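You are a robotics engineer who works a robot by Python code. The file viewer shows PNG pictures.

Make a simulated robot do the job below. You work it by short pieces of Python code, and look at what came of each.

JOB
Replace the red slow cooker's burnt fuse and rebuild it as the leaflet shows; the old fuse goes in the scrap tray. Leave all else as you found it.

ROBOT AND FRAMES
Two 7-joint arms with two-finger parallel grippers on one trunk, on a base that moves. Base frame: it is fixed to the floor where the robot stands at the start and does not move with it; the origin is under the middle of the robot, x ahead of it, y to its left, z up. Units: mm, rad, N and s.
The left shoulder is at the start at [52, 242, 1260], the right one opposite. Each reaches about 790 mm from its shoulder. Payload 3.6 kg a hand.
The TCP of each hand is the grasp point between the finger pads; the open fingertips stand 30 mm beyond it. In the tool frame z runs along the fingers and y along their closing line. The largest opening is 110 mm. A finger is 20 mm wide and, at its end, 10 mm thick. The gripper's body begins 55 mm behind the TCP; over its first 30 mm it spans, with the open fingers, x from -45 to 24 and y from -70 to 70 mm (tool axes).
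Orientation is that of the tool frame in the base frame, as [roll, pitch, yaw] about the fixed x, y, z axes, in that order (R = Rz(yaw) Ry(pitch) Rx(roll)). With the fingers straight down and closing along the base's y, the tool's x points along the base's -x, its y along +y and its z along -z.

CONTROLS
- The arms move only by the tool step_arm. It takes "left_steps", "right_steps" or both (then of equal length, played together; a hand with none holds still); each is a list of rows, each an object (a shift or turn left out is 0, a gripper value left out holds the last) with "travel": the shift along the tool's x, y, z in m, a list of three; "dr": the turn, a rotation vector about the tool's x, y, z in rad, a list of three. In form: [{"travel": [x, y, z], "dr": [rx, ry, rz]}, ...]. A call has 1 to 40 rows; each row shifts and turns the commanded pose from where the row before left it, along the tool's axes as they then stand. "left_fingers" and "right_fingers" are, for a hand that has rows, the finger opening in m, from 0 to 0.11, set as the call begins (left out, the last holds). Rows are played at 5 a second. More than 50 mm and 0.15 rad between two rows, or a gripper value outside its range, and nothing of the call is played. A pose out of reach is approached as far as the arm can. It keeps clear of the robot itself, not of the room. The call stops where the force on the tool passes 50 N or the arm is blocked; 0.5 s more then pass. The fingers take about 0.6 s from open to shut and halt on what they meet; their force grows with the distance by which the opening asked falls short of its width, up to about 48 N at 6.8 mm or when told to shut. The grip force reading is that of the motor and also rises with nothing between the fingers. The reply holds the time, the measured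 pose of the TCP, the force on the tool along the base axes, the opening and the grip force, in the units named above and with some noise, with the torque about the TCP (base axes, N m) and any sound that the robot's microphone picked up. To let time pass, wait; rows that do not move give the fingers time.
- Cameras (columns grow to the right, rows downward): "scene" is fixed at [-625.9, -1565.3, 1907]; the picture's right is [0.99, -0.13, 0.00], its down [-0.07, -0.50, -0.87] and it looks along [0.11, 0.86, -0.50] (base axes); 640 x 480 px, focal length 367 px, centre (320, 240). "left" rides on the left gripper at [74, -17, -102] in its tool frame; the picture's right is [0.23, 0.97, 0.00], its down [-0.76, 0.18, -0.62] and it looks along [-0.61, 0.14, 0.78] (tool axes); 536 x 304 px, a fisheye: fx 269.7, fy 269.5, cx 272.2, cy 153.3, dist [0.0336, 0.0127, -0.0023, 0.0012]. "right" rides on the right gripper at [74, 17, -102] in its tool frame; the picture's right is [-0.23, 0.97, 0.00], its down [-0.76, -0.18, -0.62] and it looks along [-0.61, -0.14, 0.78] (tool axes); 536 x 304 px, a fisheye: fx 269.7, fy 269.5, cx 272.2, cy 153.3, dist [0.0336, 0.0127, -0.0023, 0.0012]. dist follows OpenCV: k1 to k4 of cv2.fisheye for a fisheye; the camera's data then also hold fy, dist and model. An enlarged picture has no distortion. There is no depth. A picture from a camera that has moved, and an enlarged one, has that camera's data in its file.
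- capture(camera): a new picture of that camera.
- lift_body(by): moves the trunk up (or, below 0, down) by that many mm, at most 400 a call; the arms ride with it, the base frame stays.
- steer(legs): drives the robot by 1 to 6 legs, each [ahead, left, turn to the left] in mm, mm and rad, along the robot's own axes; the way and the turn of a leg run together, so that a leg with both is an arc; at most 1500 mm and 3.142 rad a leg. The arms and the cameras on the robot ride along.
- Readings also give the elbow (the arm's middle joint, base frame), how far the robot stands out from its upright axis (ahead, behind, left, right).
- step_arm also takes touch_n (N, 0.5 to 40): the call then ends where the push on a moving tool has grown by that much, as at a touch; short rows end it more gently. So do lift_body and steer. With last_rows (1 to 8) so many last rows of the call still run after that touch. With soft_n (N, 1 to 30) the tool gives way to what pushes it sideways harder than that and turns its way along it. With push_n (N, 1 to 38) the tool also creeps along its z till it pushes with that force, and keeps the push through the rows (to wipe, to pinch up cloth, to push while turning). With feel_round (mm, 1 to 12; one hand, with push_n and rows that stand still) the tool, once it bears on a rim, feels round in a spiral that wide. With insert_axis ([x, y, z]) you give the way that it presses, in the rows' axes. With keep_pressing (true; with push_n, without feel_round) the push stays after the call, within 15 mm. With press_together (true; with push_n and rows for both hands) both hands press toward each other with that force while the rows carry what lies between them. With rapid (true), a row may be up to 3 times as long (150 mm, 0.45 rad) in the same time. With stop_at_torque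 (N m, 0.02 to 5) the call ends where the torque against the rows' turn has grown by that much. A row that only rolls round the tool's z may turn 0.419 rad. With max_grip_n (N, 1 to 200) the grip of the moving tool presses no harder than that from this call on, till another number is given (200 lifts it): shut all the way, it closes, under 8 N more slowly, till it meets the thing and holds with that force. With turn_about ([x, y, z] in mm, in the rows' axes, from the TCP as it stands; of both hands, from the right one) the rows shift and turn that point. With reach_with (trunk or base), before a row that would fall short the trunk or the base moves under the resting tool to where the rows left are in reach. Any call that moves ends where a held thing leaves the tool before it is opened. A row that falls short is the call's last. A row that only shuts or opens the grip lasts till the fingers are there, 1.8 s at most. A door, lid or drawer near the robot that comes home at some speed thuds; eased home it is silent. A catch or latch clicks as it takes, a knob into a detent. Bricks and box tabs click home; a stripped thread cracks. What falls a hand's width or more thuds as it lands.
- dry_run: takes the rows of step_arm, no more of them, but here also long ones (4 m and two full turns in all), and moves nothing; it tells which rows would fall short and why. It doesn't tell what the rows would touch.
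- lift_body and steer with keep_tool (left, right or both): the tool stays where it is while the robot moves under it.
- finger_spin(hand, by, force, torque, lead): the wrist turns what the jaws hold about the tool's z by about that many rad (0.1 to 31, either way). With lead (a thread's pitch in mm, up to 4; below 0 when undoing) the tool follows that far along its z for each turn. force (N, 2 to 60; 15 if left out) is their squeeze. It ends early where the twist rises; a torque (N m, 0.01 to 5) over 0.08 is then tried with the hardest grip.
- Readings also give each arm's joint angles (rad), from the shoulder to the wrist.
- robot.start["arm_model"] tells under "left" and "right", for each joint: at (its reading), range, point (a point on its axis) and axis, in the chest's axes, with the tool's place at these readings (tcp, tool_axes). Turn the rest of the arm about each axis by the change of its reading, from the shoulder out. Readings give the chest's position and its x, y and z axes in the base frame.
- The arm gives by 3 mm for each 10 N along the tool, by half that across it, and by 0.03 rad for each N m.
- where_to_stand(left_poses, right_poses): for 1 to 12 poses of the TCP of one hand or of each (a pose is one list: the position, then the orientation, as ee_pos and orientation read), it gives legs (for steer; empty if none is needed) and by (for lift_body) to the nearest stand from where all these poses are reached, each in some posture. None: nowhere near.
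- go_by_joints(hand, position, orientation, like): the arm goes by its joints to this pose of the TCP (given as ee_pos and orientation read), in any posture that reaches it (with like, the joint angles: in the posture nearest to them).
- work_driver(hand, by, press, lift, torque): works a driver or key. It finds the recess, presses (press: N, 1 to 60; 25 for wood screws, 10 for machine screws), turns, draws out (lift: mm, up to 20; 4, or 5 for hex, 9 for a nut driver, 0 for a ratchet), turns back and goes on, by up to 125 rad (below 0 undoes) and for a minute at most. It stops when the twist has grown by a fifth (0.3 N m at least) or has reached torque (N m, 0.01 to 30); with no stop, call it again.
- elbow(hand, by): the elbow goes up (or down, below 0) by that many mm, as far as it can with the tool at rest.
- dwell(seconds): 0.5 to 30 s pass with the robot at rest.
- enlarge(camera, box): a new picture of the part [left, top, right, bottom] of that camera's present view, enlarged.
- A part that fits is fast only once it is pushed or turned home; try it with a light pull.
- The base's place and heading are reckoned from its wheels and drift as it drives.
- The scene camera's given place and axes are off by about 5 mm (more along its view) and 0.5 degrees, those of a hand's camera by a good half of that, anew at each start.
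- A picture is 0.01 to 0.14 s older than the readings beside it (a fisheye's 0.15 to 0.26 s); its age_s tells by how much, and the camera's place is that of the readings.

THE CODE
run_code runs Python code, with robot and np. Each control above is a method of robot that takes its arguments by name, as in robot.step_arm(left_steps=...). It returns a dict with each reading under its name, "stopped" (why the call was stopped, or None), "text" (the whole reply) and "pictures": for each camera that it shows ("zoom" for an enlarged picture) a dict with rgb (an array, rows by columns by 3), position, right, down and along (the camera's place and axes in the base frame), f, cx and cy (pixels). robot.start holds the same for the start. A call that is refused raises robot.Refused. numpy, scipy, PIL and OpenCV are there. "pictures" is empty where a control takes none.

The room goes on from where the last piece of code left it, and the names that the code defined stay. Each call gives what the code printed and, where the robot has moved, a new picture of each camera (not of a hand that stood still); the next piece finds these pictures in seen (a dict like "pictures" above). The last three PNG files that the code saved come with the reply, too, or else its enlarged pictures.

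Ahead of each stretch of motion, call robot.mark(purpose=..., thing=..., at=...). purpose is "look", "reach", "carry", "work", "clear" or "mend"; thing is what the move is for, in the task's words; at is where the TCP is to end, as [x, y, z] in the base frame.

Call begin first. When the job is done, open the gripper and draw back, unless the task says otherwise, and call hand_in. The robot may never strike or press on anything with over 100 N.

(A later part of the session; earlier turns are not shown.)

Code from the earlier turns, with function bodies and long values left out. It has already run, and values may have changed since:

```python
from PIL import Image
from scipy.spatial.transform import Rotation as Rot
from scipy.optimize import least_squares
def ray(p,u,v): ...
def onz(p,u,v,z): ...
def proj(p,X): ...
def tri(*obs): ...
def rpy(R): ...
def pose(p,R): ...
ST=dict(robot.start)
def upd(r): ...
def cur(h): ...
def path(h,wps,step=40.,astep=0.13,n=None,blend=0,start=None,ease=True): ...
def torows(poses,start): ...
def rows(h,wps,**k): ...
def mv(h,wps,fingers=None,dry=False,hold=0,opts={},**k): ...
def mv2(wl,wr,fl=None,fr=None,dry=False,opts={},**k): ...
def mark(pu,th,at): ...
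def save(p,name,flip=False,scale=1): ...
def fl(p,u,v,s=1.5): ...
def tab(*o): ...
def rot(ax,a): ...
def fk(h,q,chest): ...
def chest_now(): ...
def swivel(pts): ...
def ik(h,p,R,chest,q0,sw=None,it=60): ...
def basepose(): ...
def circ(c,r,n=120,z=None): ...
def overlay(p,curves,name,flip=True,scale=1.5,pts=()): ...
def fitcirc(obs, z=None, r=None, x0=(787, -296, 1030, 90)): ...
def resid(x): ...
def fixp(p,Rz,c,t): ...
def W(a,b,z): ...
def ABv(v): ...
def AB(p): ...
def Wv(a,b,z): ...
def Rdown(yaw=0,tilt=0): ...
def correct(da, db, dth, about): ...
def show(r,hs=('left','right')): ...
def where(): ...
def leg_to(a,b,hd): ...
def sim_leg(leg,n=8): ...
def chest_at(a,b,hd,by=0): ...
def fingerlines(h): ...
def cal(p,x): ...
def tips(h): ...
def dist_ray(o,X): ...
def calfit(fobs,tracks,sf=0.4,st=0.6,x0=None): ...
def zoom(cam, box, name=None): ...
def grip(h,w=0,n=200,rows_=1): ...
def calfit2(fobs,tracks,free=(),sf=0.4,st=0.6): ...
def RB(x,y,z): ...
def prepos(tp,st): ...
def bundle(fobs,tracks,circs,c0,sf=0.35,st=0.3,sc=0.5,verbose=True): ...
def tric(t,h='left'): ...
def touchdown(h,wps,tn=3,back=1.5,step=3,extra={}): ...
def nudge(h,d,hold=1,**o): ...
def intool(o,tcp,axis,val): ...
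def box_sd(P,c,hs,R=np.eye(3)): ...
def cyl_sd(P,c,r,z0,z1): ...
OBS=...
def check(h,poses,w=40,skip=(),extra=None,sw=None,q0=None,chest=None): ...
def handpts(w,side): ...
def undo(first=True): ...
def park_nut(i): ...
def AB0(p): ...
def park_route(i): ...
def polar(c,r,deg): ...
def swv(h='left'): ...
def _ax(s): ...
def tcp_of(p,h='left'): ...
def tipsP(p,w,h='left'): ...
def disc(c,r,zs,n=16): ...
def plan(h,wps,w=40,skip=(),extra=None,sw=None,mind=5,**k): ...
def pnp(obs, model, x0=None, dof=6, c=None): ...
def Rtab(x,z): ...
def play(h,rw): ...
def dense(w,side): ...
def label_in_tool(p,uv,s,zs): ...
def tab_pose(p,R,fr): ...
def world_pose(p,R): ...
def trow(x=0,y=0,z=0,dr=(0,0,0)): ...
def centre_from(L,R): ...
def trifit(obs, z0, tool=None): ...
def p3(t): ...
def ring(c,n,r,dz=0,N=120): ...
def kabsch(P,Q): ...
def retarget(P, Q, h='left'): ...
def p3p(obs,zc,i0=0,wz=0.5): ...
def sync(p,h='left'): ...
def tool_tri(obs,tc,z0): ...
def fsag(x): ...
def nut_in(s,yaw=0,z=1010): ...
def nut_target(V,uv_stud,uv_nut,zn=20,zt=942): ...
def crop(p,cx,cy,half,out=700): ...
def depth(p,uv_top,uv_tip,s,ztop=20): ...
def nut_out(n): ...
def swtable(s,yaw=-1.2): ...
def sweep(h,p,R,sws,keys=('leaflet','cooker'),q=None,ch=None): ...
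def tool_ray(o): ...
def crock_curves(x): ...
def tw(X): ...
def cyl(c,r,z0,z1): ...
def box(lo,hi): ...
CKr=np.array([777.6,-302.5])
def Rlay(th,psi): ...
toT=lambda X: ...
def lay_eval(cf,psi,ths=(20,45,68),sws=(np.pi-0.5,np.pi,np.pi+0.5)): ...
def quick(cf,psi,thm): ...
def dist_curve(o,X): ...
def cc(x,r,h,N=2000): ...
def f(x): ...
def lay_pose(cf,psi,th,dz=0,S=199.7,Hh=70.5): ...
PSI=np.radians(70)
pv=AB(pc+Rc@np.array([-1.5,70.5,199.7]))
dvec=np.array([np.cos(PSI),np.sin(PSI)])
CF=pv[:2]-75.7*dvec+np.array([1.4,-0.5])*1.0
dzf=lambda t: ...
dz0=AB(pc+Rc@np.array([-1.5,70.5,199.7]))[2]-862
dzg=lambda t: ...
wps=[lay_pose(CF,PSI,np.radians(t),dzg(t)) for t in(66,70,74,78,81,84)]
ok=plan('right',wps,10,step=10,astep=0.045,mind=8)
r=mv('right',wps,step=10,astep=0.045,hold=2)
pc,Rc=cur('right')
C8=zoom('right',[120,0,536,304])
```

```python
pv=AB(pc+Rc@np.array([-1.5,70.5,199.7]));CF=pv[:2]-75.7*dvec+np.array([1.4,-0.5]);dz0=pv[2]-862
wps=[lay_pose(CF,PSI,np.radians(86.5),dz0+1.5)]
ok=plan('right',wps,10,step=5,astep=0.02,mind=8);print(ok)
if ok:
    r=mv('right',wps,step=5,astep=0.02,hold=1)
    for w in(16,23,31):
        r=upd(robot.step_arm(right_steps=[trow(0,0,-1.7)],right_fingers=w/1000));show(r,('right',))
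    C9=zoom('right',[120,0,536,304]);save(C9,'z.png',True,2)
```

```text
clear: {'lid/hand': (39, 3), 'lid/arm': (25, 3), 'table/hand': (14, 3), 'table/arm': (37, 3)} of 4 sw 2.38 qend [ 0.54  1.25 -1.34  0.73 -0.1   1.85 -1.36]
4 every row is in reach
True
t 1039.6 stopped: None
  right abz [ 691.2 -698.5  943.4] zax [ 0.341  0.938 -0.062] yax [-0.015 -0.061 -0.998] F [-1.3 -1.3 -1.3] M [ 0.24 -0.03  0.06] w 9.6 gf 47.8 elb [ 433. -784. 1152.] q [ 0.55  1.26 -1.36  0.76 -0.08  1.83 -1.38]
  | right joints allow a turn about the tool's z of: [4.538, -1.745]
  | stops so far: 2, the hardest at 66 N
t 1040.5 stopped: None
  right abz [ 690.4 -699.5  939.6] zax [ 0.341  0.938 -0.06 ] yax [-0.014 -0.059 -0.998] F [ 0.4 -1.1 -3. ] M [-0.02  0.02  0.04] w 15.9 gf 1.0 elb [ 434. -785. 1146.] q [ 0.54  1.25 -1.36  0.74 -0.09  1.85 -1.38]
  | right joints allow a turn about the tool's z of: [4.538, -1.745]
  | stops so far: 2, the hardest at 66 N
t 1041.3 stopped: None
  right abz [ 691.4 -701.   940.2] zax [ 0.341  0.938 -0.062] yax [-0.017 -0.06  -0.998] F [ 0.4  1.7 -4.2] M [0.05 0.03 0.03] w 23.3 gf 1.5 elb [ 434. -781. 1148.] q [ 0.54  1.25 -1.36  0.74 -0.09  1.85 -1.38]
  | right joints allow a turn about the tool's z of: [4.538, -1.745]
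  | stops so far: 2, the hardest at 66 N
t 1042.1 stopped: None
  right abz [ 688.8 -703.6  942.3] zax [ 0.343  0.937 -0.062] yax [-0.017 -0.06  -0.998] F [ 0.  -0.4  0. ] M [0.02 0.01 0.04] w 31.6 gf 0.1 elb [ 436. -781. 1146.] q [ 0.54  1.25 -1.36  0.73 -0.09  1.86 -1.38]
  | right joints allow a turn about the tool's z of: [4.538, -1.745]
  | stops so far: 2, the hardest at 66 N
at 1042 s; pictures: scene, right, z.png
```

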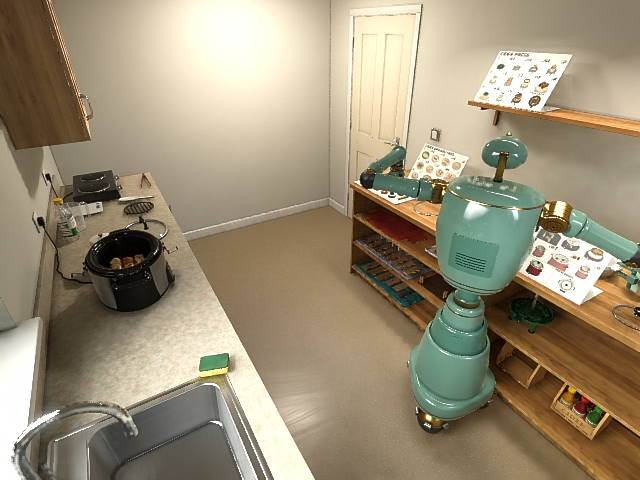

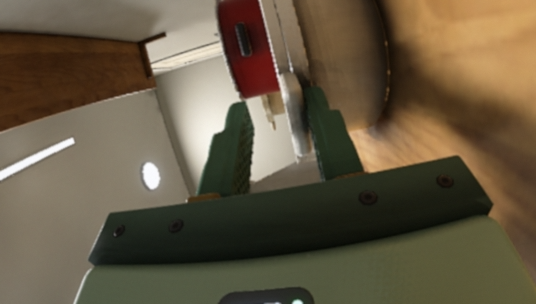

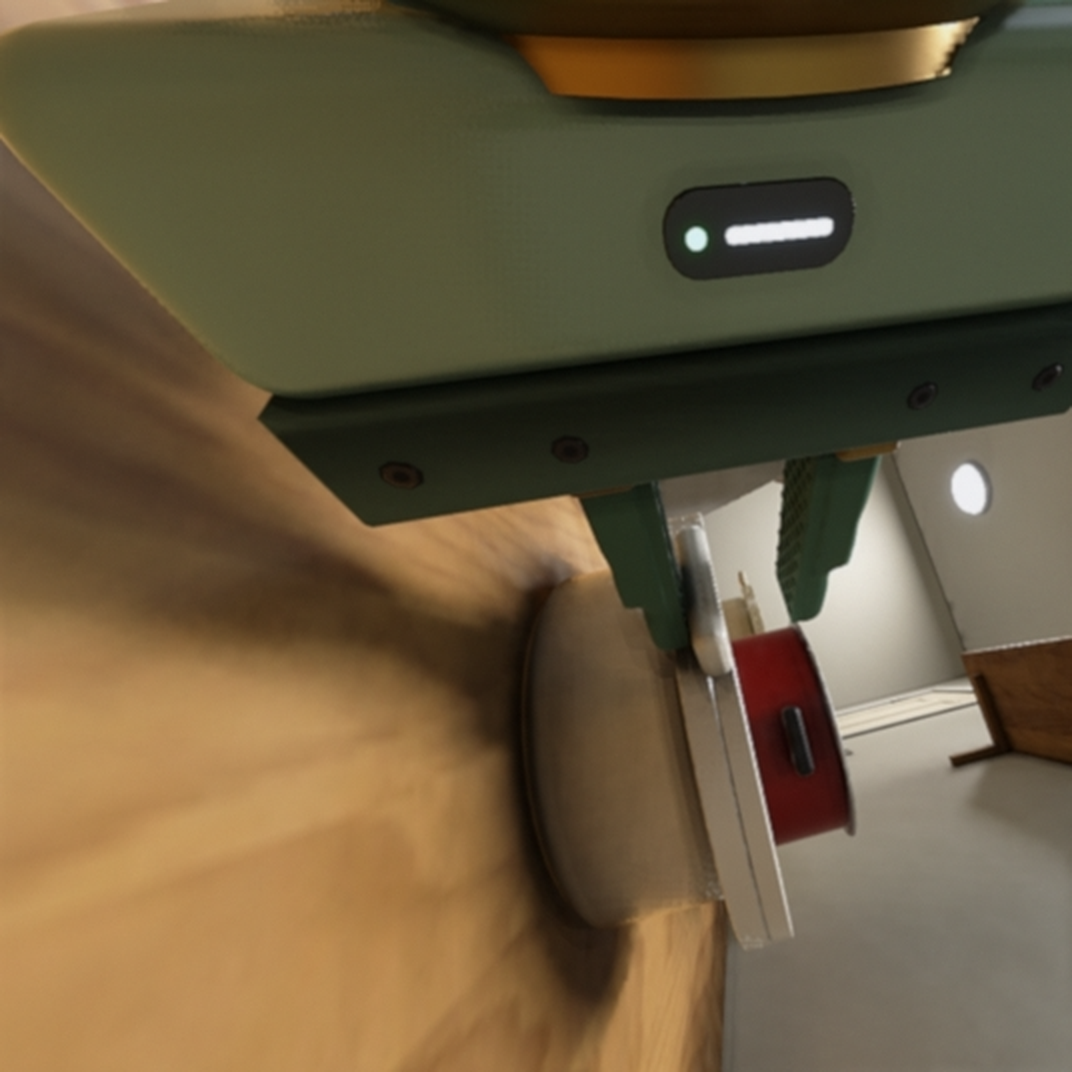

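```python
pc,Rc=cur('right');a0=AB(pc);d3=np.r_[dvec,0]
KC=a0[:2]+dvec*129+np.array([1.4,-0.5]);print('crock centre',KC)
k1=cyl(KC,92,862,936);k2=cyl(KC-dvec*95,24,925,936)
OBS['crock']=lambda X:np.minimum(k1(X),k2(X))
phi=np.radians(-84.7);Rrim=Rdown(phi-np.pi/2);g=KC+81*np.array([np.cos(phi),np.sin(phi)]);print(g)
wps=[(W(*(a0-27*d3)),Rc),(W(*(a0-24*d3+[0,0,55])),Rlay(np.radians(66),PSI)),(W(g[0]-12,g[1]-18,1020),Rlay(np.radians(18),np.radians(88))),(W(*g,995),Rrim)]
ps_,st=path('right',wps,step=25,astep=0.11,blend=12)
print([round(float(OBS['crock'](toT(p+handpts(38,-1)@R.T)).min())) for p,R in ps_])
ok=plan('right',wps,38,step=25,astep=0.11,blend=12,skip=('crock',),mind=8);print(ok)
sweep('right',W(*g,944),Rrim,(np.pi-0.6,np.pi-0.3,np.pi,np.pi+0.3),keys=('leaflet',))
gs=polar(CKr,81,-65);sweep('right',W(*gs,1040),Rdown(np.radians(-155)),(np.pi-0.6,np.pi-0.3,np.pi,np.pi+0.3),keys=('leaflet',),q=[1.58,0.67,-1.56,1.1,-2.19,1.83,0.3])
```

```text
crock centre [ 734.356 -582.848]
[ 741.838 -663.502]
[3, 9, 13, 19, 26, 29, 29, 30, 31, 34, 37, 41, 44, 42, 38, 33, 29]
clear: {'lid/hand': (19, 1), 'lid/arm': (22, 0), 'table/hand': (14, 0), 'table/arm': (37, 0)} of 17 sw 2.35 qend [-0.81  2.11  0.23  1.37 -1.31  1.13 -0.04]
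17 every row is in reach
True
   2.541592653589793 err 0.0 elb [ 504. -741. 1279.] wr [ 742. -663. 1134.] [ 1.98  1.16 -2.5   1.31 -1.57  1.19  0.01] {'leaflet': 46}
   2.8415926535897933 err 0.0 elb [ 489. -759. 1238.] wr [ 742. -663. 1134.] [ 1.57  1.26 -1.87  1.31 -1.9   1.41 -0.03] {'leaflet': 24}
   3.141592653589793 err 0.0 elb [ 477. -764. 1192.] wr [ 742. -663. 1134.] [ 1.01  1.24 -1.09  1.31 -2.22  1.66 -0.13] {'leaflet': -2}
   3.441592653589793 err 0.0 elb [ 467. -754. 1146.] wr [ 742. -663. 1134.] [ 0.67  1.12 -0.53  1.31 -2.57  1.9  -0.29] {'leaflet': -28}
   2.541592653589793 err 0.0 elb [ 569. -522. 1289.] wr [ 812. -376. 1230.] [ 1.83  0.42 -2.22  0.74 -1.48  1.56 -0.27] {'leaflet': 103}
   2.8415926535897933 err 0.0 elb [ 571. -532. 1267.] wr [ 812. -376. 1230.] [ 1.73  0.47 -1.9   0.74 -1.83  1.7  -0.28] {'leaflet': 83}
   3.141592653589793 err 0.0 elb [ 571. -536. 1243.] wr [ 812. -376. 1230.] [ 1.61  0.49 -1.56  0.74 -2.17  1.85 -0.33] {'leaflet': 60}
   3.441592653589793 err 0.0 elb [ 569. -533. 1219.] wr [ 812. -376. 1230.] [ 1.5   0.47 -1.23  0.74 -2.53  2.01 -0.43] {'leaflet': 36}
at 1042 s; pictures: scene
```

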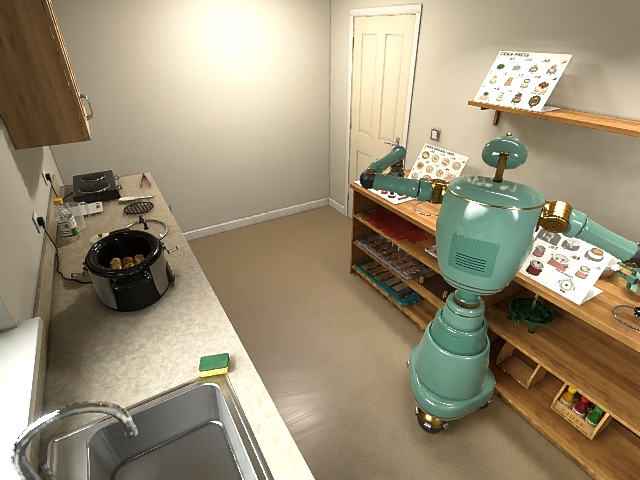

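```python
wps=[(W(*(a0-27*d3)),Rc),(W(*(a0-24*d3+[0,0,55])),Rlay(np.radians(66),PSI)),(W(g[0]-12,g[1]-18,1035),Rlay(np.radians(22),np.radians(88))),(W(*g,1025),Rrim)]
ps_,st=path('right',wps,step=25,astep=0.11,blend=12);check('right',ps_[6:],38,('crock',),None,np.pi+0.2)
mark('mend','crock',W(*g,944))
r=mv('right',wps,step=25,astep=0.11,blend=12,fingers=40,hold=2);print(swv('right'))
D1=zoom('right',[40,0,340,300]);print(AB(tcp_of(D1,'right')[0]))
overlay(D1,[circ((*KC,935.5),92),circ((*KC,929.5),69.5)],'o.png',scale=2)
```

```text
clear: {'leaflet/arm': (31, 10)} of 11 sw 3.34 qend [ 0.99  1.27 -0.81  1.39 -2.44  2.01 -0.28]
t 1046.0 stopped: None
  right abz [ 742.5 -661.4 1026.2] zax [ 0.008  0.004 -1.   ] yax [ 0.092 -0.996 -0.004] F [0.7 0.5 0.5] M [-0.04  0.01 -0.02] w 40.5 gf 0.0 elb [ 472. -774. 1214.] q [ 1.12  1.3  -1.    1.4  -2.34  1.92 -0.23]
  | right joints allow a turn about the tool's z of: [3.491, -2.793]
  | stops so far: 2, the hardest at 66 N
-3.022900295602492
[ 742.073 -662.365 1026.83 ]
at 1046 s; pictures: scene, right, o.png
```

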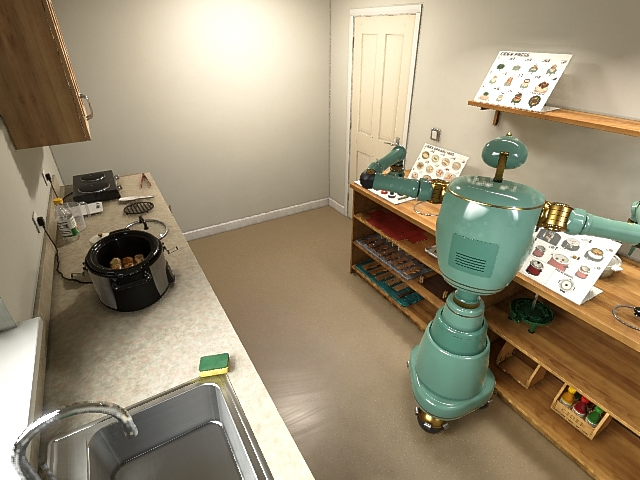

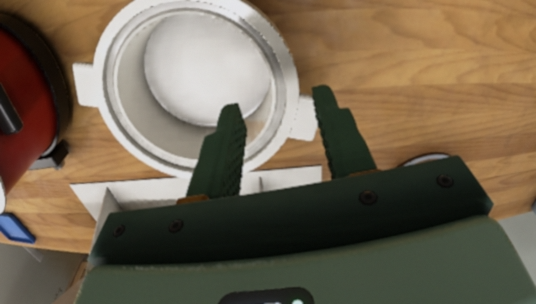

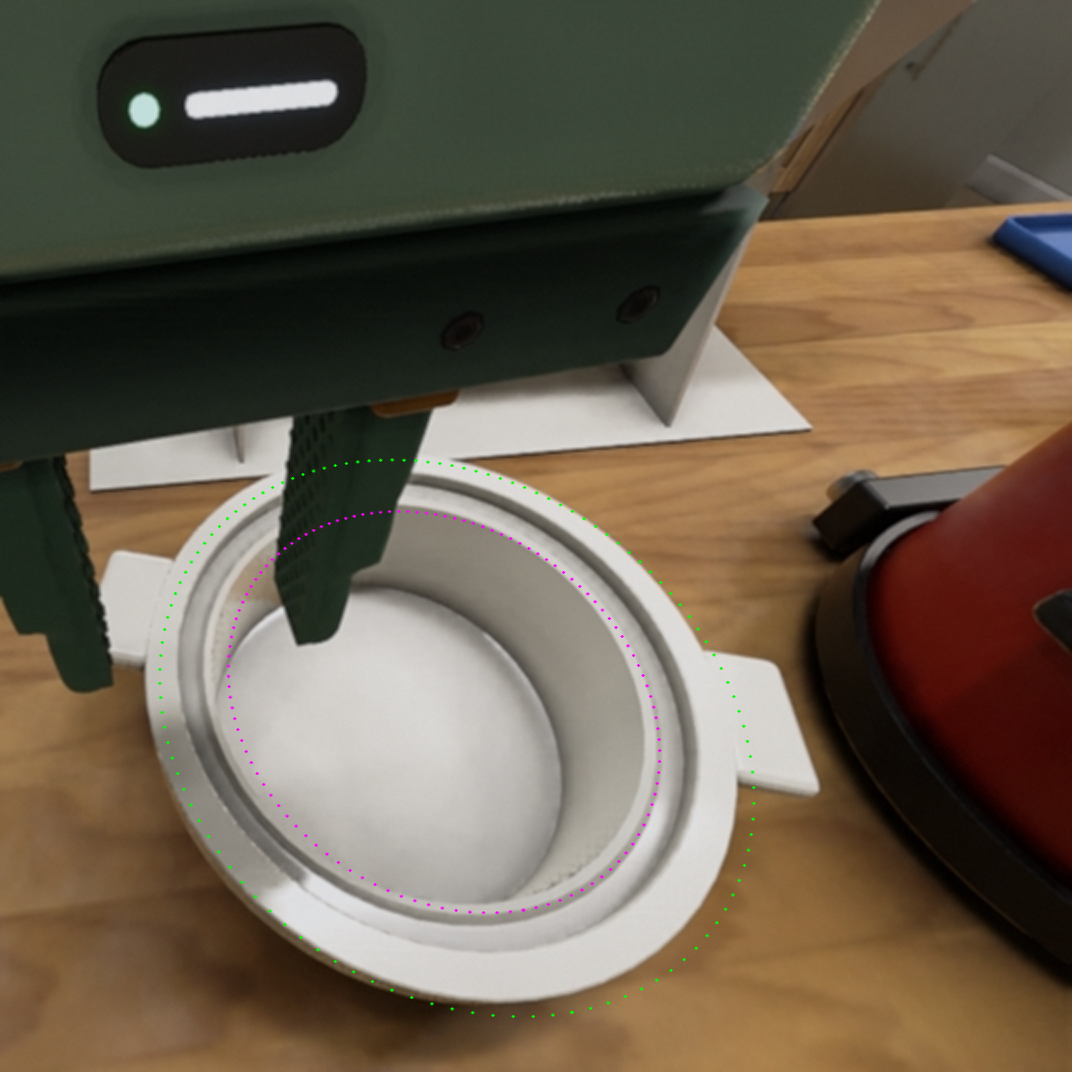

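```python
rp=[(146,670),(155,605),(190,535),(240,492),(440,457),(520,485),(600,535),(670,605),(712,660),(738,775),(728,845),(685,920),(610,977),(510,1000),(420,992),(330,955),(250,895),(185,810)]
c,e=fitcirc([fl(D1,u,v,2) for u,v in rp],z=935.5,x0=(730,-585,935,92));print(c,e)
T=np.array([AB(onz(*fl(D1,u,v,2),934.5)) for u,v in((116,551),(777,662),(818,790))]);print(T.round(1))
KC=c[:2];psi2=np.arctan2(*((T[1]+T[2])/2-c[:3])[1::-1]);print(np.degrees(psi2),np.degrees(np.arctan2(*(T[1]-T[0])[1::-1])))
print('leaflet flap',AB(onz(*fl(D1,91,491,2),863)),AB(onz(*fl(D1,812,430,2),863)))
```

```text
[ 730.2 -586.6  935.5   92.6] 0.74
[[ 673.6 -686.2  934.5]
 [ 747.6 -471.1  934.5]
 [ 786.8 -486.   934.5]]
71.08794841939806 71.00374465808237
leaflet flap [ 580.364 -703.129  863.   ] [ 588.543 -280.811  863.   ]
at 1046 s; pictures: none, as the robot has not moved
```

```python
phi=np.radians(-84);Rrim=Rdown(phi-np.pi/2);g=KC+80.7*np.array([np.cos(phi),np.sin(phi)]);print(g)
r=upd(robot.elbow(hand='right',by=95));show(r,('right',));print(swv('right'))
wps=[(W(*g,985),Rrim)]
ok=plan('right',wps,40,skip=('crock',),step=22,mind=15)
if ok:
    r=mv('right',wps,step=22,hold=1);print(swv('right'))
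    wps=[(W(*g,943.5),Rrim)]
    ok=plan('right',wps,40,skip=('crock',),step=16,mind=15)
    if ok:
        r=mv('right',wps,step=16,hold=1);print(swv('right'))
        r=grip('right',0,200,rows_=2)
        D2=zoom('right',[0,0,360,300]);tD2=tcp_of(D2,'right');print(AB(tD2[0]))
        overlay(D2,[circ((*KC,935.5),92.6)],'o.png',scale=2)
```

```text
[ 738.635 -666.858]
t 1048.0 stopped: None
  right abz [ 742.8 -661.1 1025.9] zax [ 0.005  0.004 -1.   ] yax [ 0.092 -0.996 -0.004] F [-0.2  0.4 -0.4] M [ 0.02  0.01 -0.01] w 40.5 gf 0.0 elb [ 483. -762. 1298.] q [ 2.19  1.25 -2.43  1.39 -1.77  1.49 -0.05]
  | stops so far: 2, the hardest at 66 N
2.7676658387007778
clear: {'leaflet/arm': (56, 2)} of 3 sw 2.77 qend [ 1.97  1.27 -2.26  1.37 -1.8   1.42 -0.05]
3 every row is in reach
t 1049.3 stopped: None
  right abz [ 738.3 -669.   985. ] zax [ 0.    -0.003 -1.   ] yax [ 0.098 -0.995  0.003] F [ 0.7  0.6 -0.9] M [-0.    0.02  0.02] w 40.5 gf 0.1 elb [ 484. -764. 1280.] q [ 2.02  1.26 -2.34  1.38 -1.78  1.4  -0.04]
  | right joints allow a turn about the tool's z of: [2.967, -2.967]
  | stops so far: 2, the hardest at 66 N
2.7400571632922963
clear: {'leaflet/arm': (31, 3), 'table/hand': (52, 3)} of 4 sw 2.74 qend [ 1.75  1.25 -2.12  1.32 -1.79  1.33 -0.02]
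4 every row is in reach
t 1050.5 stopped: None
  right abz [ 737.9 -667.   943.2] zax [ 0.    -0.004 -1.   ] yax [ 0.109 -0.994  0.004] F [-0.3 -0.1 -0.3] M [-0.01  0.    0.  ] w 40.5 gf 0.0 elb [ 491. -754. 1257.] q [ 1.76  1.24 -2.15  1.32 -1.78  1.32 -0.02]
  | right joints allow a turn about the tool's z of: [2.967, -2.967]
  | stops so far: 2, the hardest at 66 N
2.7227662950936313
t 1051.3 stopped: None
  right abz [ 737.7 -666.7  943.2] zax [-0.002  0.008 -1.   ] yax [ 0.118 -0.993 -0.009] F [-0.4  0.5  0.9] M [0.28 0.04 0.27] w 21.5 gf 48.8 elb [ 489. -756. 1254.] q [ 1.76  1.25 -2.15  1.31 -1.77  1.31 -0.04]
  | right joints allow a turn about the tool's z of: [2.967, -2.967]
  | stops so far: 2, the hardest at 66 N
[ 737.845 -666.567  943.317]
at 1051 s; pictures: scene, right, o.png
```

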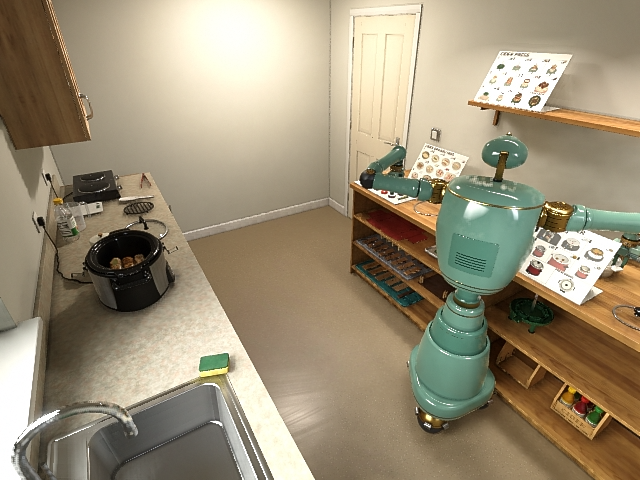

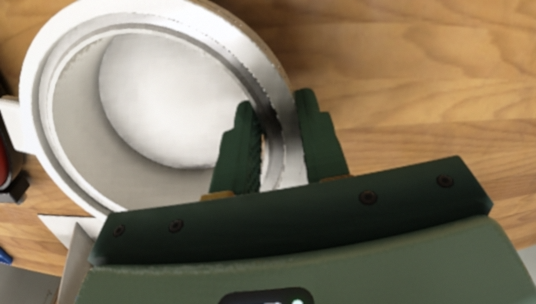

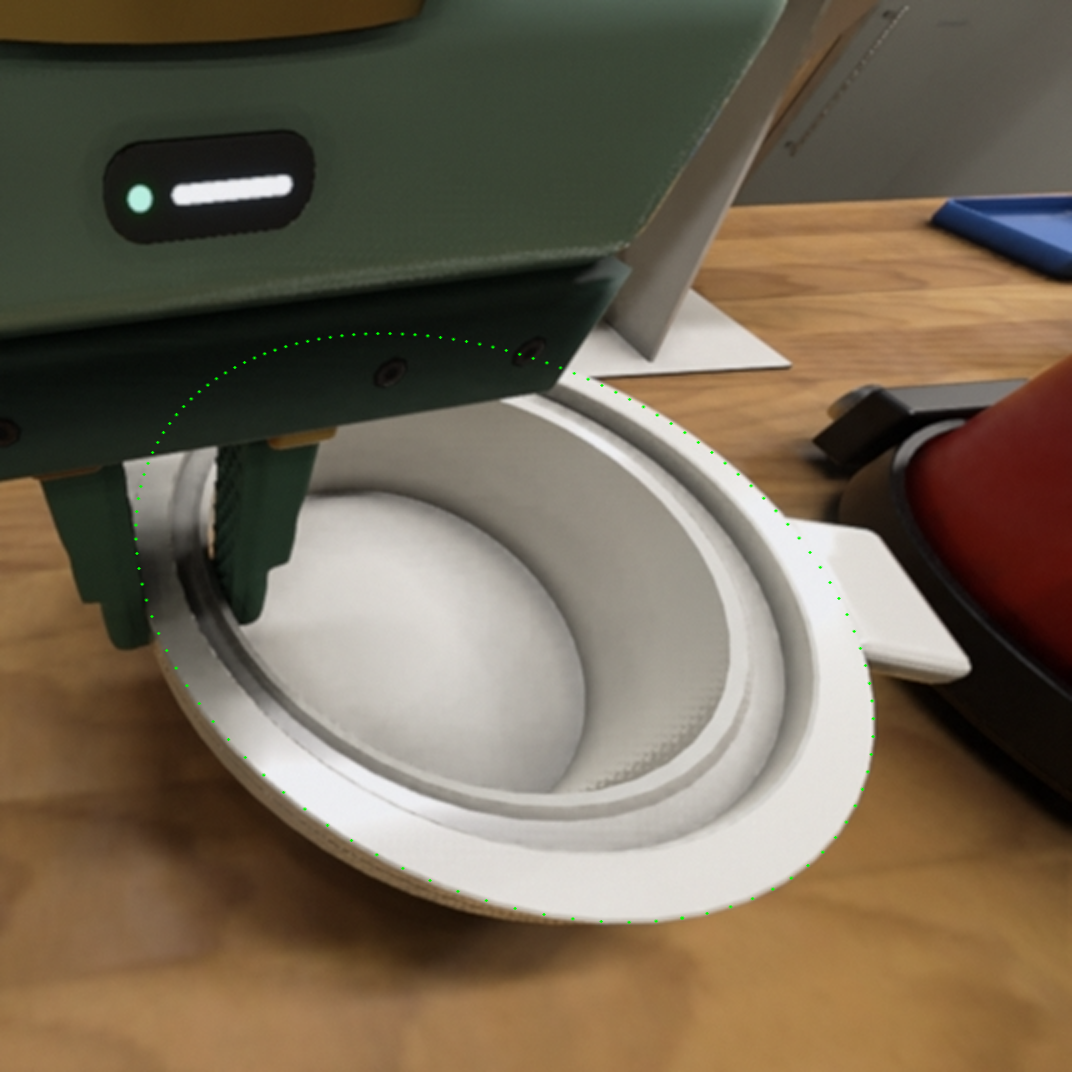

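```python
pc,Rc=cur('right')
r=mv('right',[(pc+np.array([0,0,18.]),Rc)],step=8,hold=2)
D3=zoom('right',[0,0,360,300])
r=upd(robot.dwell(seconds=3));show(r,('right',))
D4=zoom('right',[0,0,360,300])
ims=[np.array(Image.fromarray(p['rgb']).rotate(180).crop((250,200,536,486)).resize((572,572),Image.LANCZOS)) for p in(D2,D3,D4)]
Image.fromarray(np.hstack(ims)).save('z.png')
```

```text
t 1052.8 stopped: None
  right abz [ 740.  -668.1  961.2] zax [ 0.    -0.011 -1.   ] yax [ 0.108 -0.994  0.011] F [ 0.2 -0.7 -7.8] M [-0.69 -0.06 -0.01] w 21.2 gf 48.2 elb [ 488. -763. 1262.] q [ 1.82  1.26 -2.15  1.34 -1.82  1.38 -0.03]
  | right joints allow a turn about the tool's z of: [2.967, -2.967]
  | stops so far: 2, the hardest at 66 N
t 1055.8 stopped: None
  right abz [ 739.5 -668.1  960.8] zax [-0.005 -0.006 -1.   ] yax [ 0.11  -0.994  0.006] F [ 0.1 -0.3 -8.7] M [-0.66 -0.1  -0.03] w 21.2 gf 47.8 elb [ 488. -763. 1262.] q [ 1.81  1.26 -2.15  1.34 -1.81  1.38 -0.04]
  | stops so far: 2, the hardest at 66 N
at 1056 s; pictures: scene, right, z.png
```

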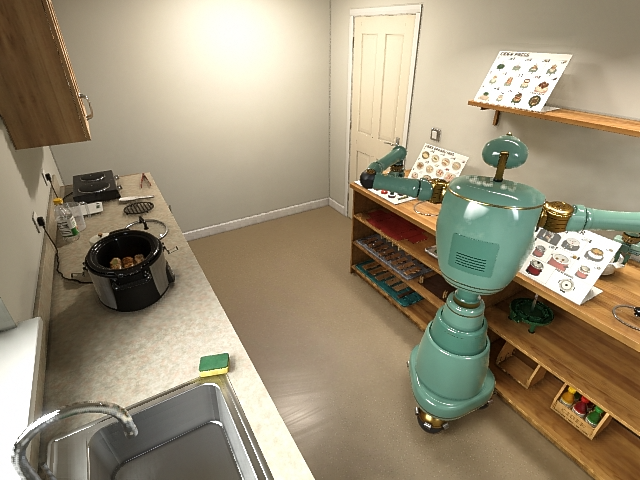

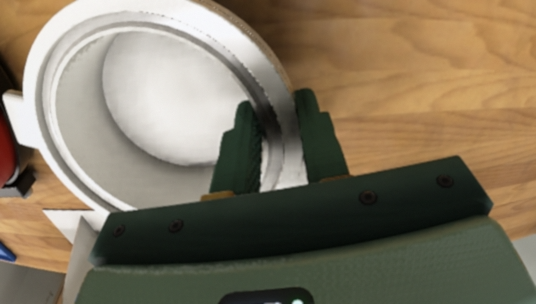

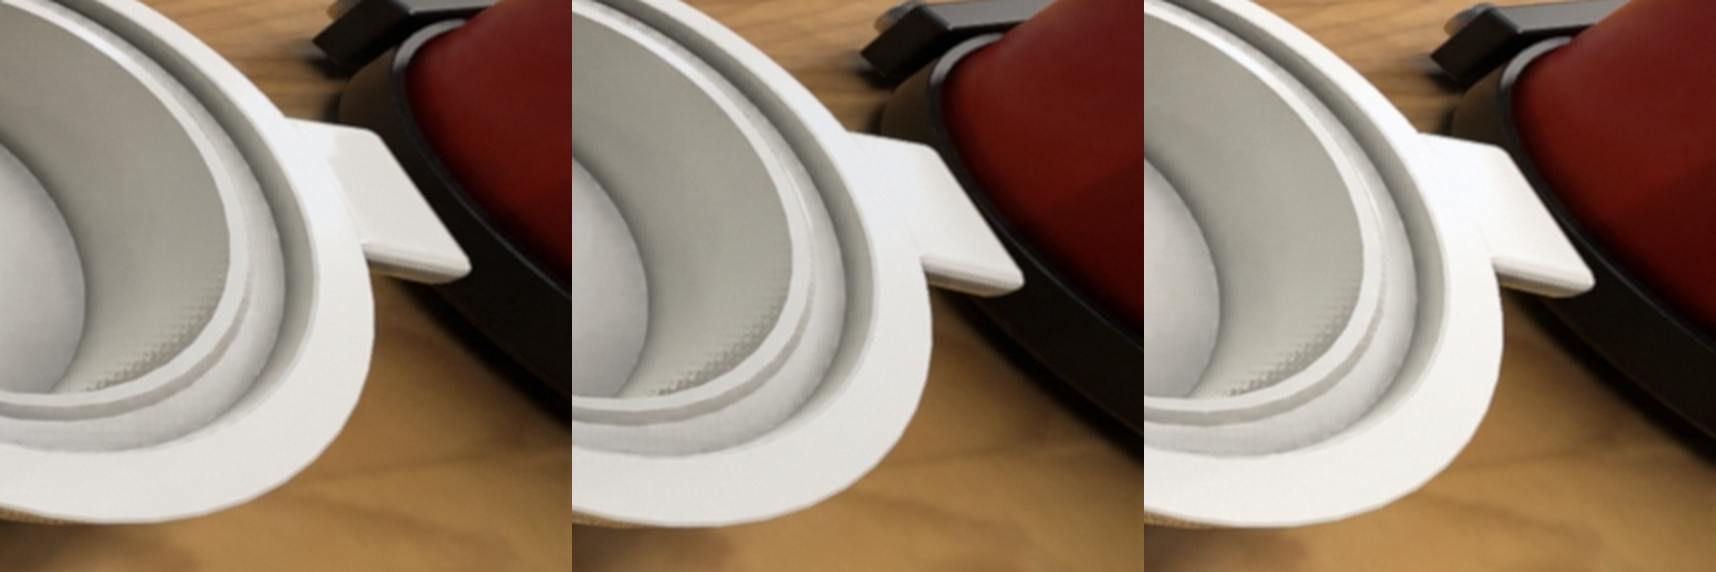

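```python
cobs2=[fl(D2,500+u,400+v,2) for u,v in((370,131),(470,268))]
Mt=np.array([tD2[1].T@(onz(*o,934.5)-tD2[0]) for o in cobs2])
Ct=tD2[1].T@(W(*KC,935.5)-tD2[0]);Nt=tD2[1].T@np.array([0,0,1.]);print(Mt.round(1),Ct.round(1),Nt.round(3))
def crock_pose(p,uv):
    tcp=tcp_of(p,'right');piv=np.array([0,0,20.])
    def f(x):
        Rm=Rot.from_rotvec([x[0],0,x[1]]).as_matrix();out=[]
        for X,o in zip((Mt-piv)@Rm.T+piv,uv):
            O,d=ray(*fl(p,*o,2));v=tcp[0]+tcp[1]@X-O;out+=list(v-d*(v@d))
        return out
    s=least_squares(f,[0,0],x_scale=[.01,.01]);Rm=Rot.from_rotvec([s.x[0],0,s.x[1]]).as_matrix()
    print('sag,yaw deg',np.degrees(s.x).round(2),np.abs(s.fun).max().round(2))
    return Rm@(Ct-piv)+piv,Rm@Nt,Rm@(Mt.mean(0)-Ct)
C_,N_,T_=crock_pose(D4,[(500+1501-1144,400+149),(500+1594-1144,400+283)]);print(C_.round(1),N_.round(3),T_.round(1))
def crock_target(C_,N_,T_,top):
    t=T_-N_*(T_@N_);t/=np.linalg.norm(t);A=np.stack([t,N_,np.cross(t,N_)],1)
    B=np.stack([Wv(0,1,0),[0,0,1.],np.cross(Wv(0,1,0),[0,0,1.])],1);R=B@A.T
    return W(*top)-R@C_,R
CKr=np.array([777.6,-302.3])
pH,RH=crock_target(C_,N_,T_,(*CKr,1009+74+14));print(AB(pH),ABv(RH[:,2]),ABv(RH[:,1]))
pc,Rc=cur('right');a0=AB(pc)
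exk=np.vstack([disc((0,-81),93,(8,28),24),disc((0,-81),76,(50,87),24)])
Rmid=rot(Wv(1,0.1,0)/1.005,0.025)@Rc
wps=[(W(a0[0],a0[1],1125),Rmid),(pH+[0,0,20],RH),(pH,RH)]
OBS.pop('crock',None)
ok=plan('right',wps,22,extra=exk,step=20,astep=0.06,blend=45,mind=5,sw=np.pi);print(ok)
```

```text
[[  32.5 -192.     9.8]
 [  69.9 -173.8    9.7]] [  1.7 -80.3   8.2] [-0.    -0.005 -1.   ]
sag,yaw deg [-1.73  0.59] 0.21
[  2.6 -80.6  10.6] [-0.    -0.035 -0.999] [  50.5 -102.     4.6]
[ 811.176 -375.942 1104.805] [-0.016  0.031 -0.999] [ 0.443 -0.896 -0.035]
clear: {'leaflet/arm': (17, 0), 'cooker/hand': (8, 25), 'table/hand': (22, 0)} of 26 sw 3.14 qend [ 1.73  0.49 -1.58  0.73 -2.17  1.99 -0.44]
26 every row is in reach
True
at 1056 s; pictures: scene
```

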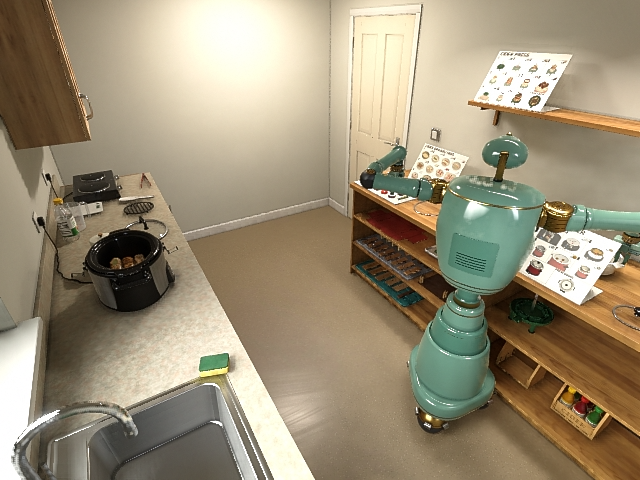

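```python
mark('carry','crock',pH-[0,0,68])
r=mv('right',[(W(a0[0]+3,a0[1]+5,1122),Rmid)],step=18,astep=0.06)
assert 20<ST['right_grip_width']<22.5 and not r['stopped']
r=mv('right',[(pH+[0,0,17],RH),(pH,RH)],step=20,astep=0.06,blend=14,hold=2);print(swv('right'))
D5=zoom('right',[0,0,360,300]);t5=tcp_of(D5,'right');print(AB(t5[0]))
cN=AB(t5[0]+t5[1]@C_);print(cN)
overlay(D5,[ring(cN,ABv(t5[1]@N_),92.6),circ((*CKr,1009),106),circ((*CKr,1009),78.7),ring(cN,ABv(t5[1]@N_),75.7,-74)],'o.png',scale=2)
D5b=zoom('right',[150,0,400,120]);overlay(D5b,[ring(cN,ABv(t5[1]@N_),92.6),circ((*CKr,1009),106),circ((*CKr,1009),78.7),ring(cN,ABv(t5[1]@N_),75.7,-74)],'o2.png',scale=2)
```

```text
t 1058.3 stopped: None
  right abz [ 741.3 -662.8 1122.5] zax [-0.005  0.016 -1.   ] yax [ 0.112 -0.994 -0.017] F [-0.7 -0.2 -8.6] M [-0.69 -0.08  0.01] w 21.2 gf 47.9 elb [ 474. -773. 1301.] q [ 2.19  1.3  -2.08  1.38 -2.06  1.95 -0.27]
  | right joints allow a turn about the tool's z of: [3.316, -2.793]
  | stops so far: 2, the hardest at 66 N
t 1063.1 stopped: None
  right abz [ 812.4 -376.8 1108.9] zax [-0.014  0.042 -0.999] yax [ 0.442 -0.896 -0.044] F [ 0.3  0.4 -7.6] M [-0.62 -0.29 -0.04] w 21.2 gf 48.0 elb [ 568. -538. 1306.] q [ 1.86  0.48 -1.95  0.74 -1.77  1.81 -0.38]
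  | right joints allow a turn about the tool's z of: [3.316, -2.618]
  | stops so far: 2, the hardest at 66 N
2.8175048355271315
[ 811.896 -375.464 1108.115]
[ 778.548 -301.652 1100.965]
at 1063 s; pictures: scene, right, o.png, o2.png
```

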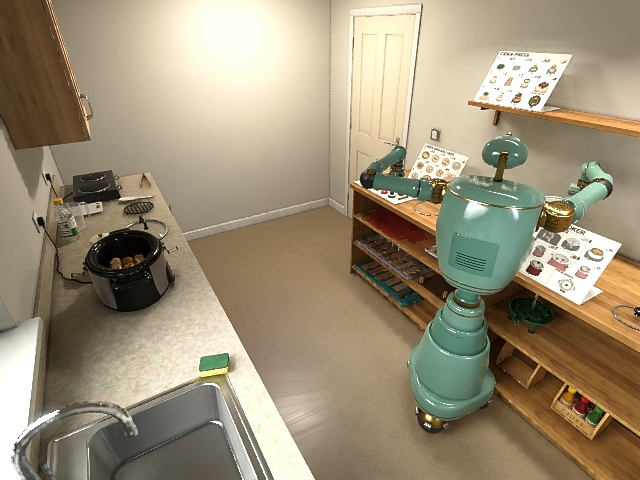

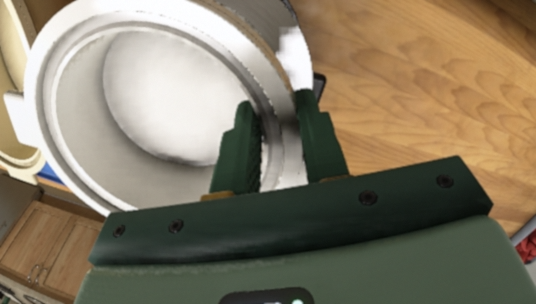

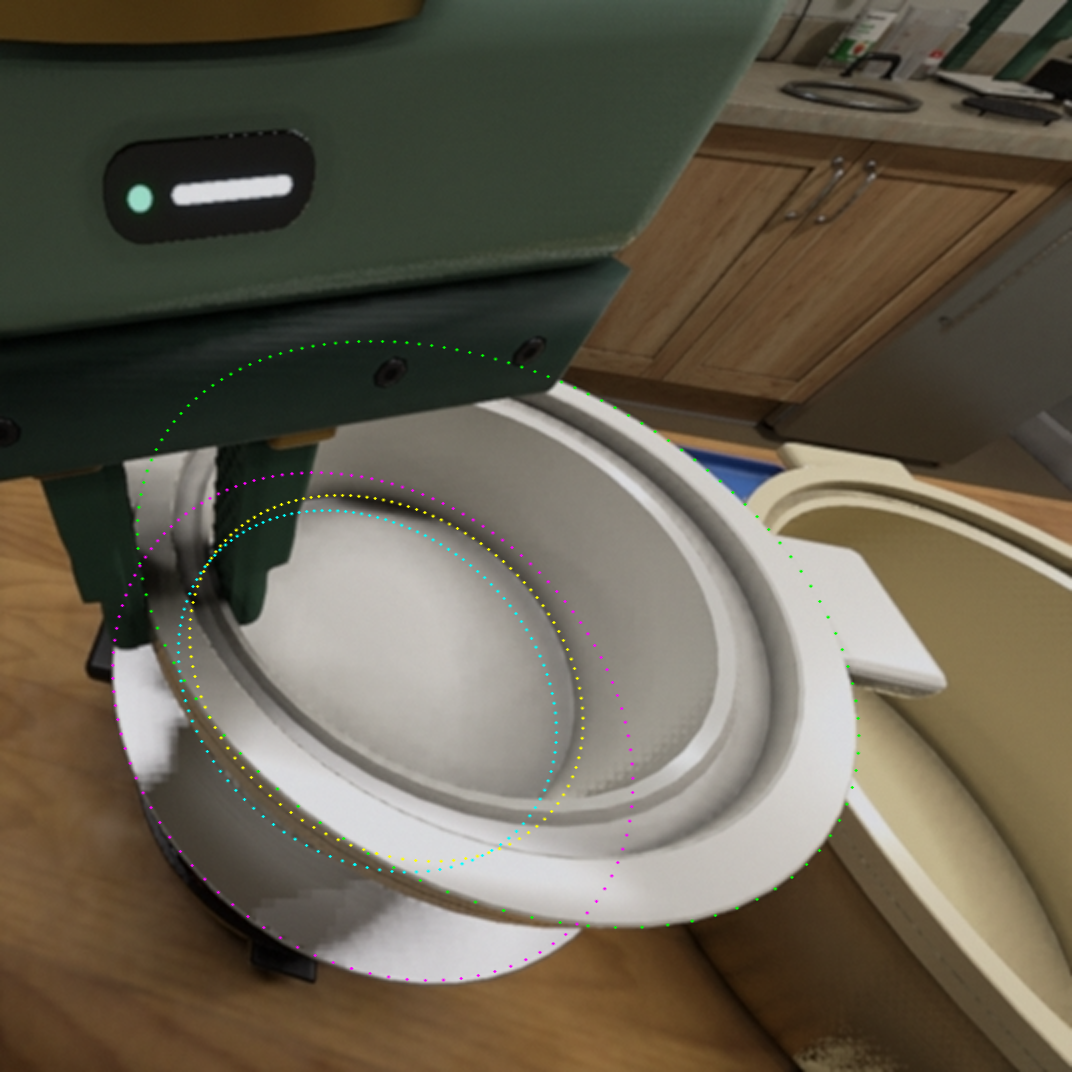

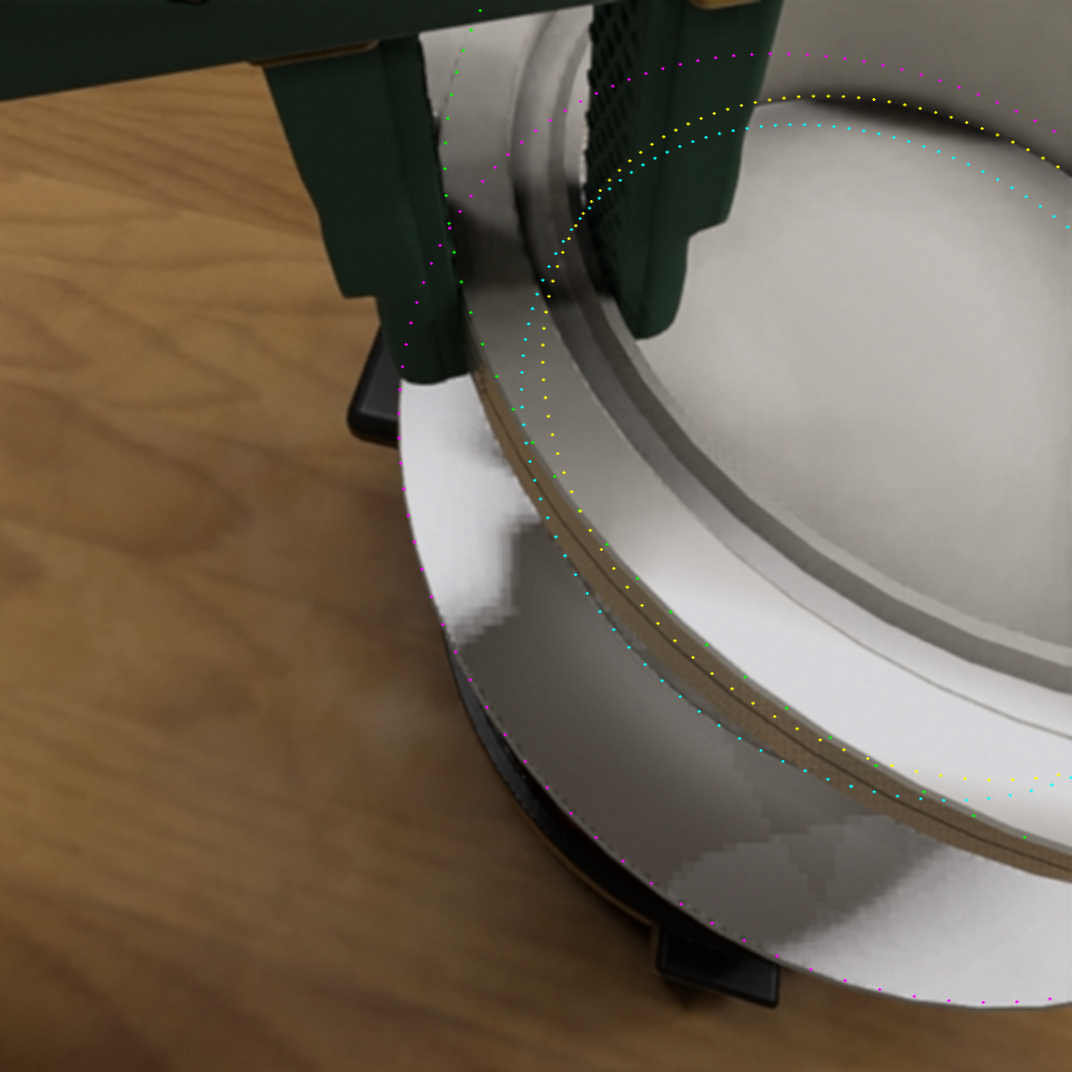

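```python
C_,N_,T_=crock_pose(D5,[(855,551),(945,685)])
fp=[(400,385),(403,480),(425,575),(455,655),(780,960),(860,988),(1000,1008),(1068,1000)]
print(fitcirc([fl(D5b,u,v,2) for u,v in fp]+[fl(D5,u,v,2) for u,v in((500,972),(550,950),(582,929))],z=1009,r=106.5,x0=(777,-302,1009,106)))
pm=(cur('right')[0]+t5[0])/2;ST['right_ee_pos']=list(pm)
p1,R1=crock_target(C_,N_,T_,(*CKr,1092));print(AB(p1),AB(pm))
r=touchdown('right',[(p1,R1),(p1-[0,0,68],R1)],tn=4,back=0,step=4)
D6=zoom('right',[0,0,360,300]);t6=tcp_of(D6,'right');print(AB(t6[0]),AB(t6[0]+t6[1]@C_));save(D6,'z.png',True,2)
```

```text
sag,yaw deg [-2.02  0.63] 0.3
(array([ 777.6, -301.7, 1009. ,  106.5]), 0.28)
[ 811.221 -376.032 1099.802] [ 812.172 -376.155 1108.507]
t 1067.6 stopped: stopped in row 20 (right hand): the force on the tool changed by as much as was asked; the commanded pose now lies on the row's line, as far along as the tool got
  right abz [ 810.4 -375.3 1040.1] zax [-0.018  0.037 -0.999] yax [ 0.44  -0.897 -0.042] F [-0.1  0.8 -6.6] M [-0.62 -0.33  0.01] w 21.2 gf 48.1 elb [ 571. -539. 1270.] q [ 1.73  0.49 -1.92  0.75 -1.76  1.68 -0.31]
  | right joints allow a turn about the tool's z of: [3.316, -2.618]
  | stops so far: 2, the hardest at 66 N
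  | stopped in row 20 (right hand): the force on the tool changed by as much as was asked; the commanded pose now lies on the row's line, as far along as the tool got
[ 809.773 -376.647 1042.02 ] [ 776.459 -302.758 1034.391]
at 1068 s; pictures: scene, right, z.png
```

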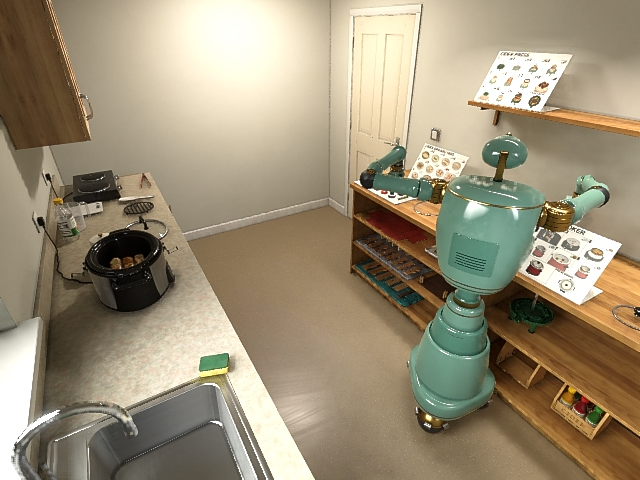

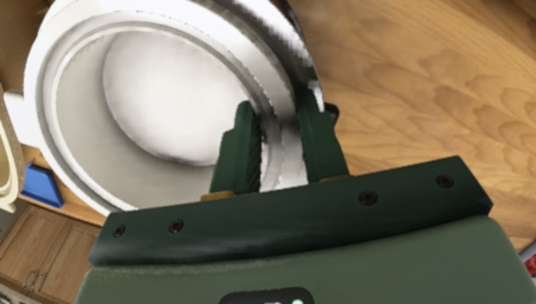

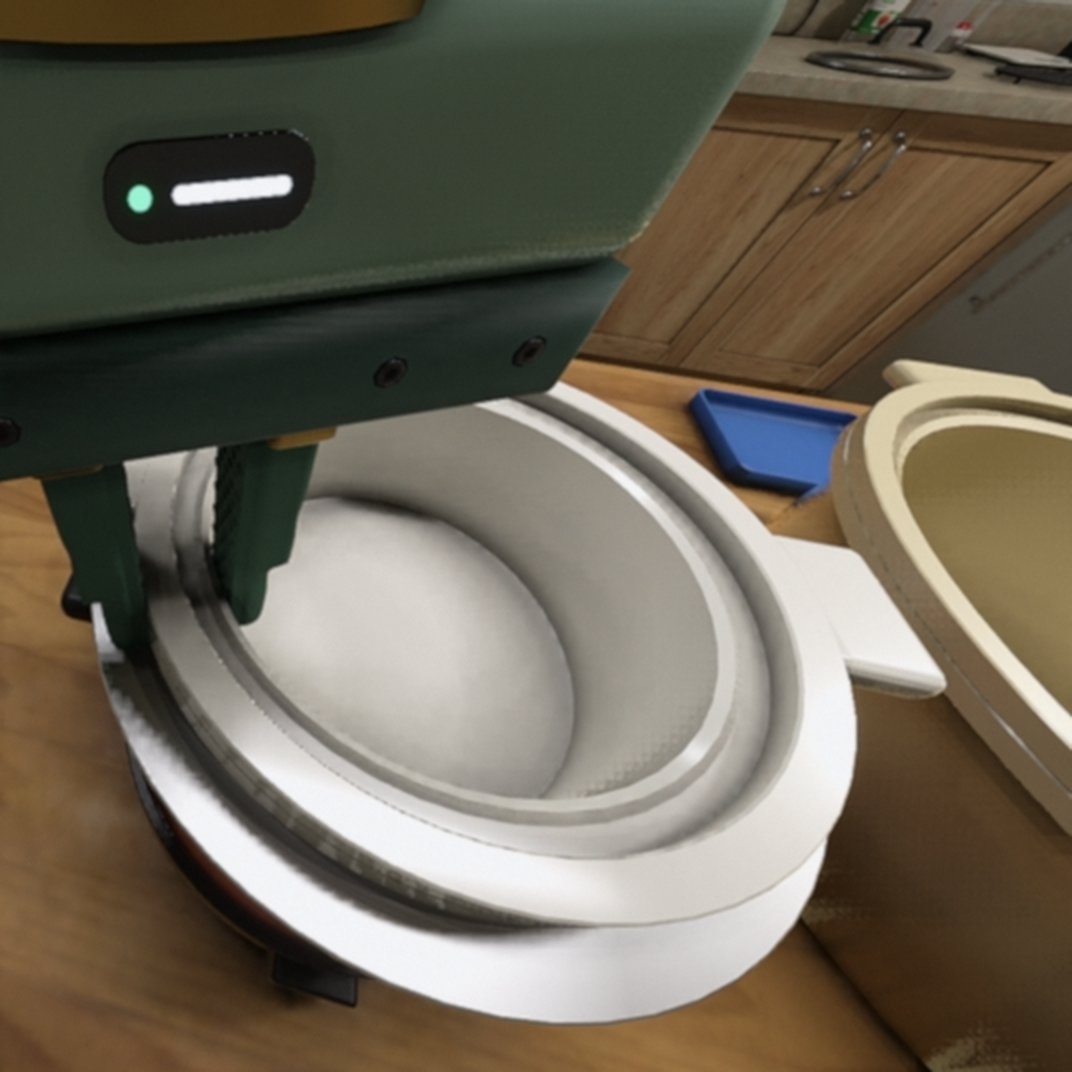

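```python
mark('clear','crock',cur('right')[0]+[0,0,60])
r=grip('right',0,4,rows_=2)
r=grip('right',36,200)
D7=zoom('right',[0,0,360,300]);t7=tcp_of(D7,'right');print(AB(t7[0]))
overlay(D7,[circ((*CKr,1028.5),92.6),circ((*CKr,1009),106.5)],'o.png',scale=2)
```

```text
t 1068.2 stopped: None
  right abz [ 810.5 -376.3 1041.3] zax [-0.019  0.029 -0.999] yax [ 0.439 -0.898 -0.035] F [-0.1  0.  -5.1] M [-0.04 -0.04 -0.07] w 21.9 gf 4.3 elb [ 572. -537. 1269.] q [ 1.74  0.49 -1.92  0.75 -1.77  1.68 -0.3 ]
  | right joints allow a turn about the tool's z of: [3.316, -2.618]
  | stops so far: 2, the hardest at 66 N
t 1069.4 stopped: None
  right abz [ 810.4 -375.7 1040.9] zax [-0.019  0.032 -0.999] yax [ 0.438 -0.898 -0.037] F [ 0.8 -0.4 -0.1] M [ 0.   -0.01  0.01] w 35.8 gf 0.2 elb [ 570. -534. 1272.] q [ 1.73  0.48 -1.92  0.73 -1.76  1.68 -0.32]
  | right joints allow a turn about the tool's z of: [3.316, -2.618]
  | stops so far: 2, the hardest at 66 N
[ 810.899 -377.829 1041.73 ]
at 1069 s; pictures: scene, right, o.png
```

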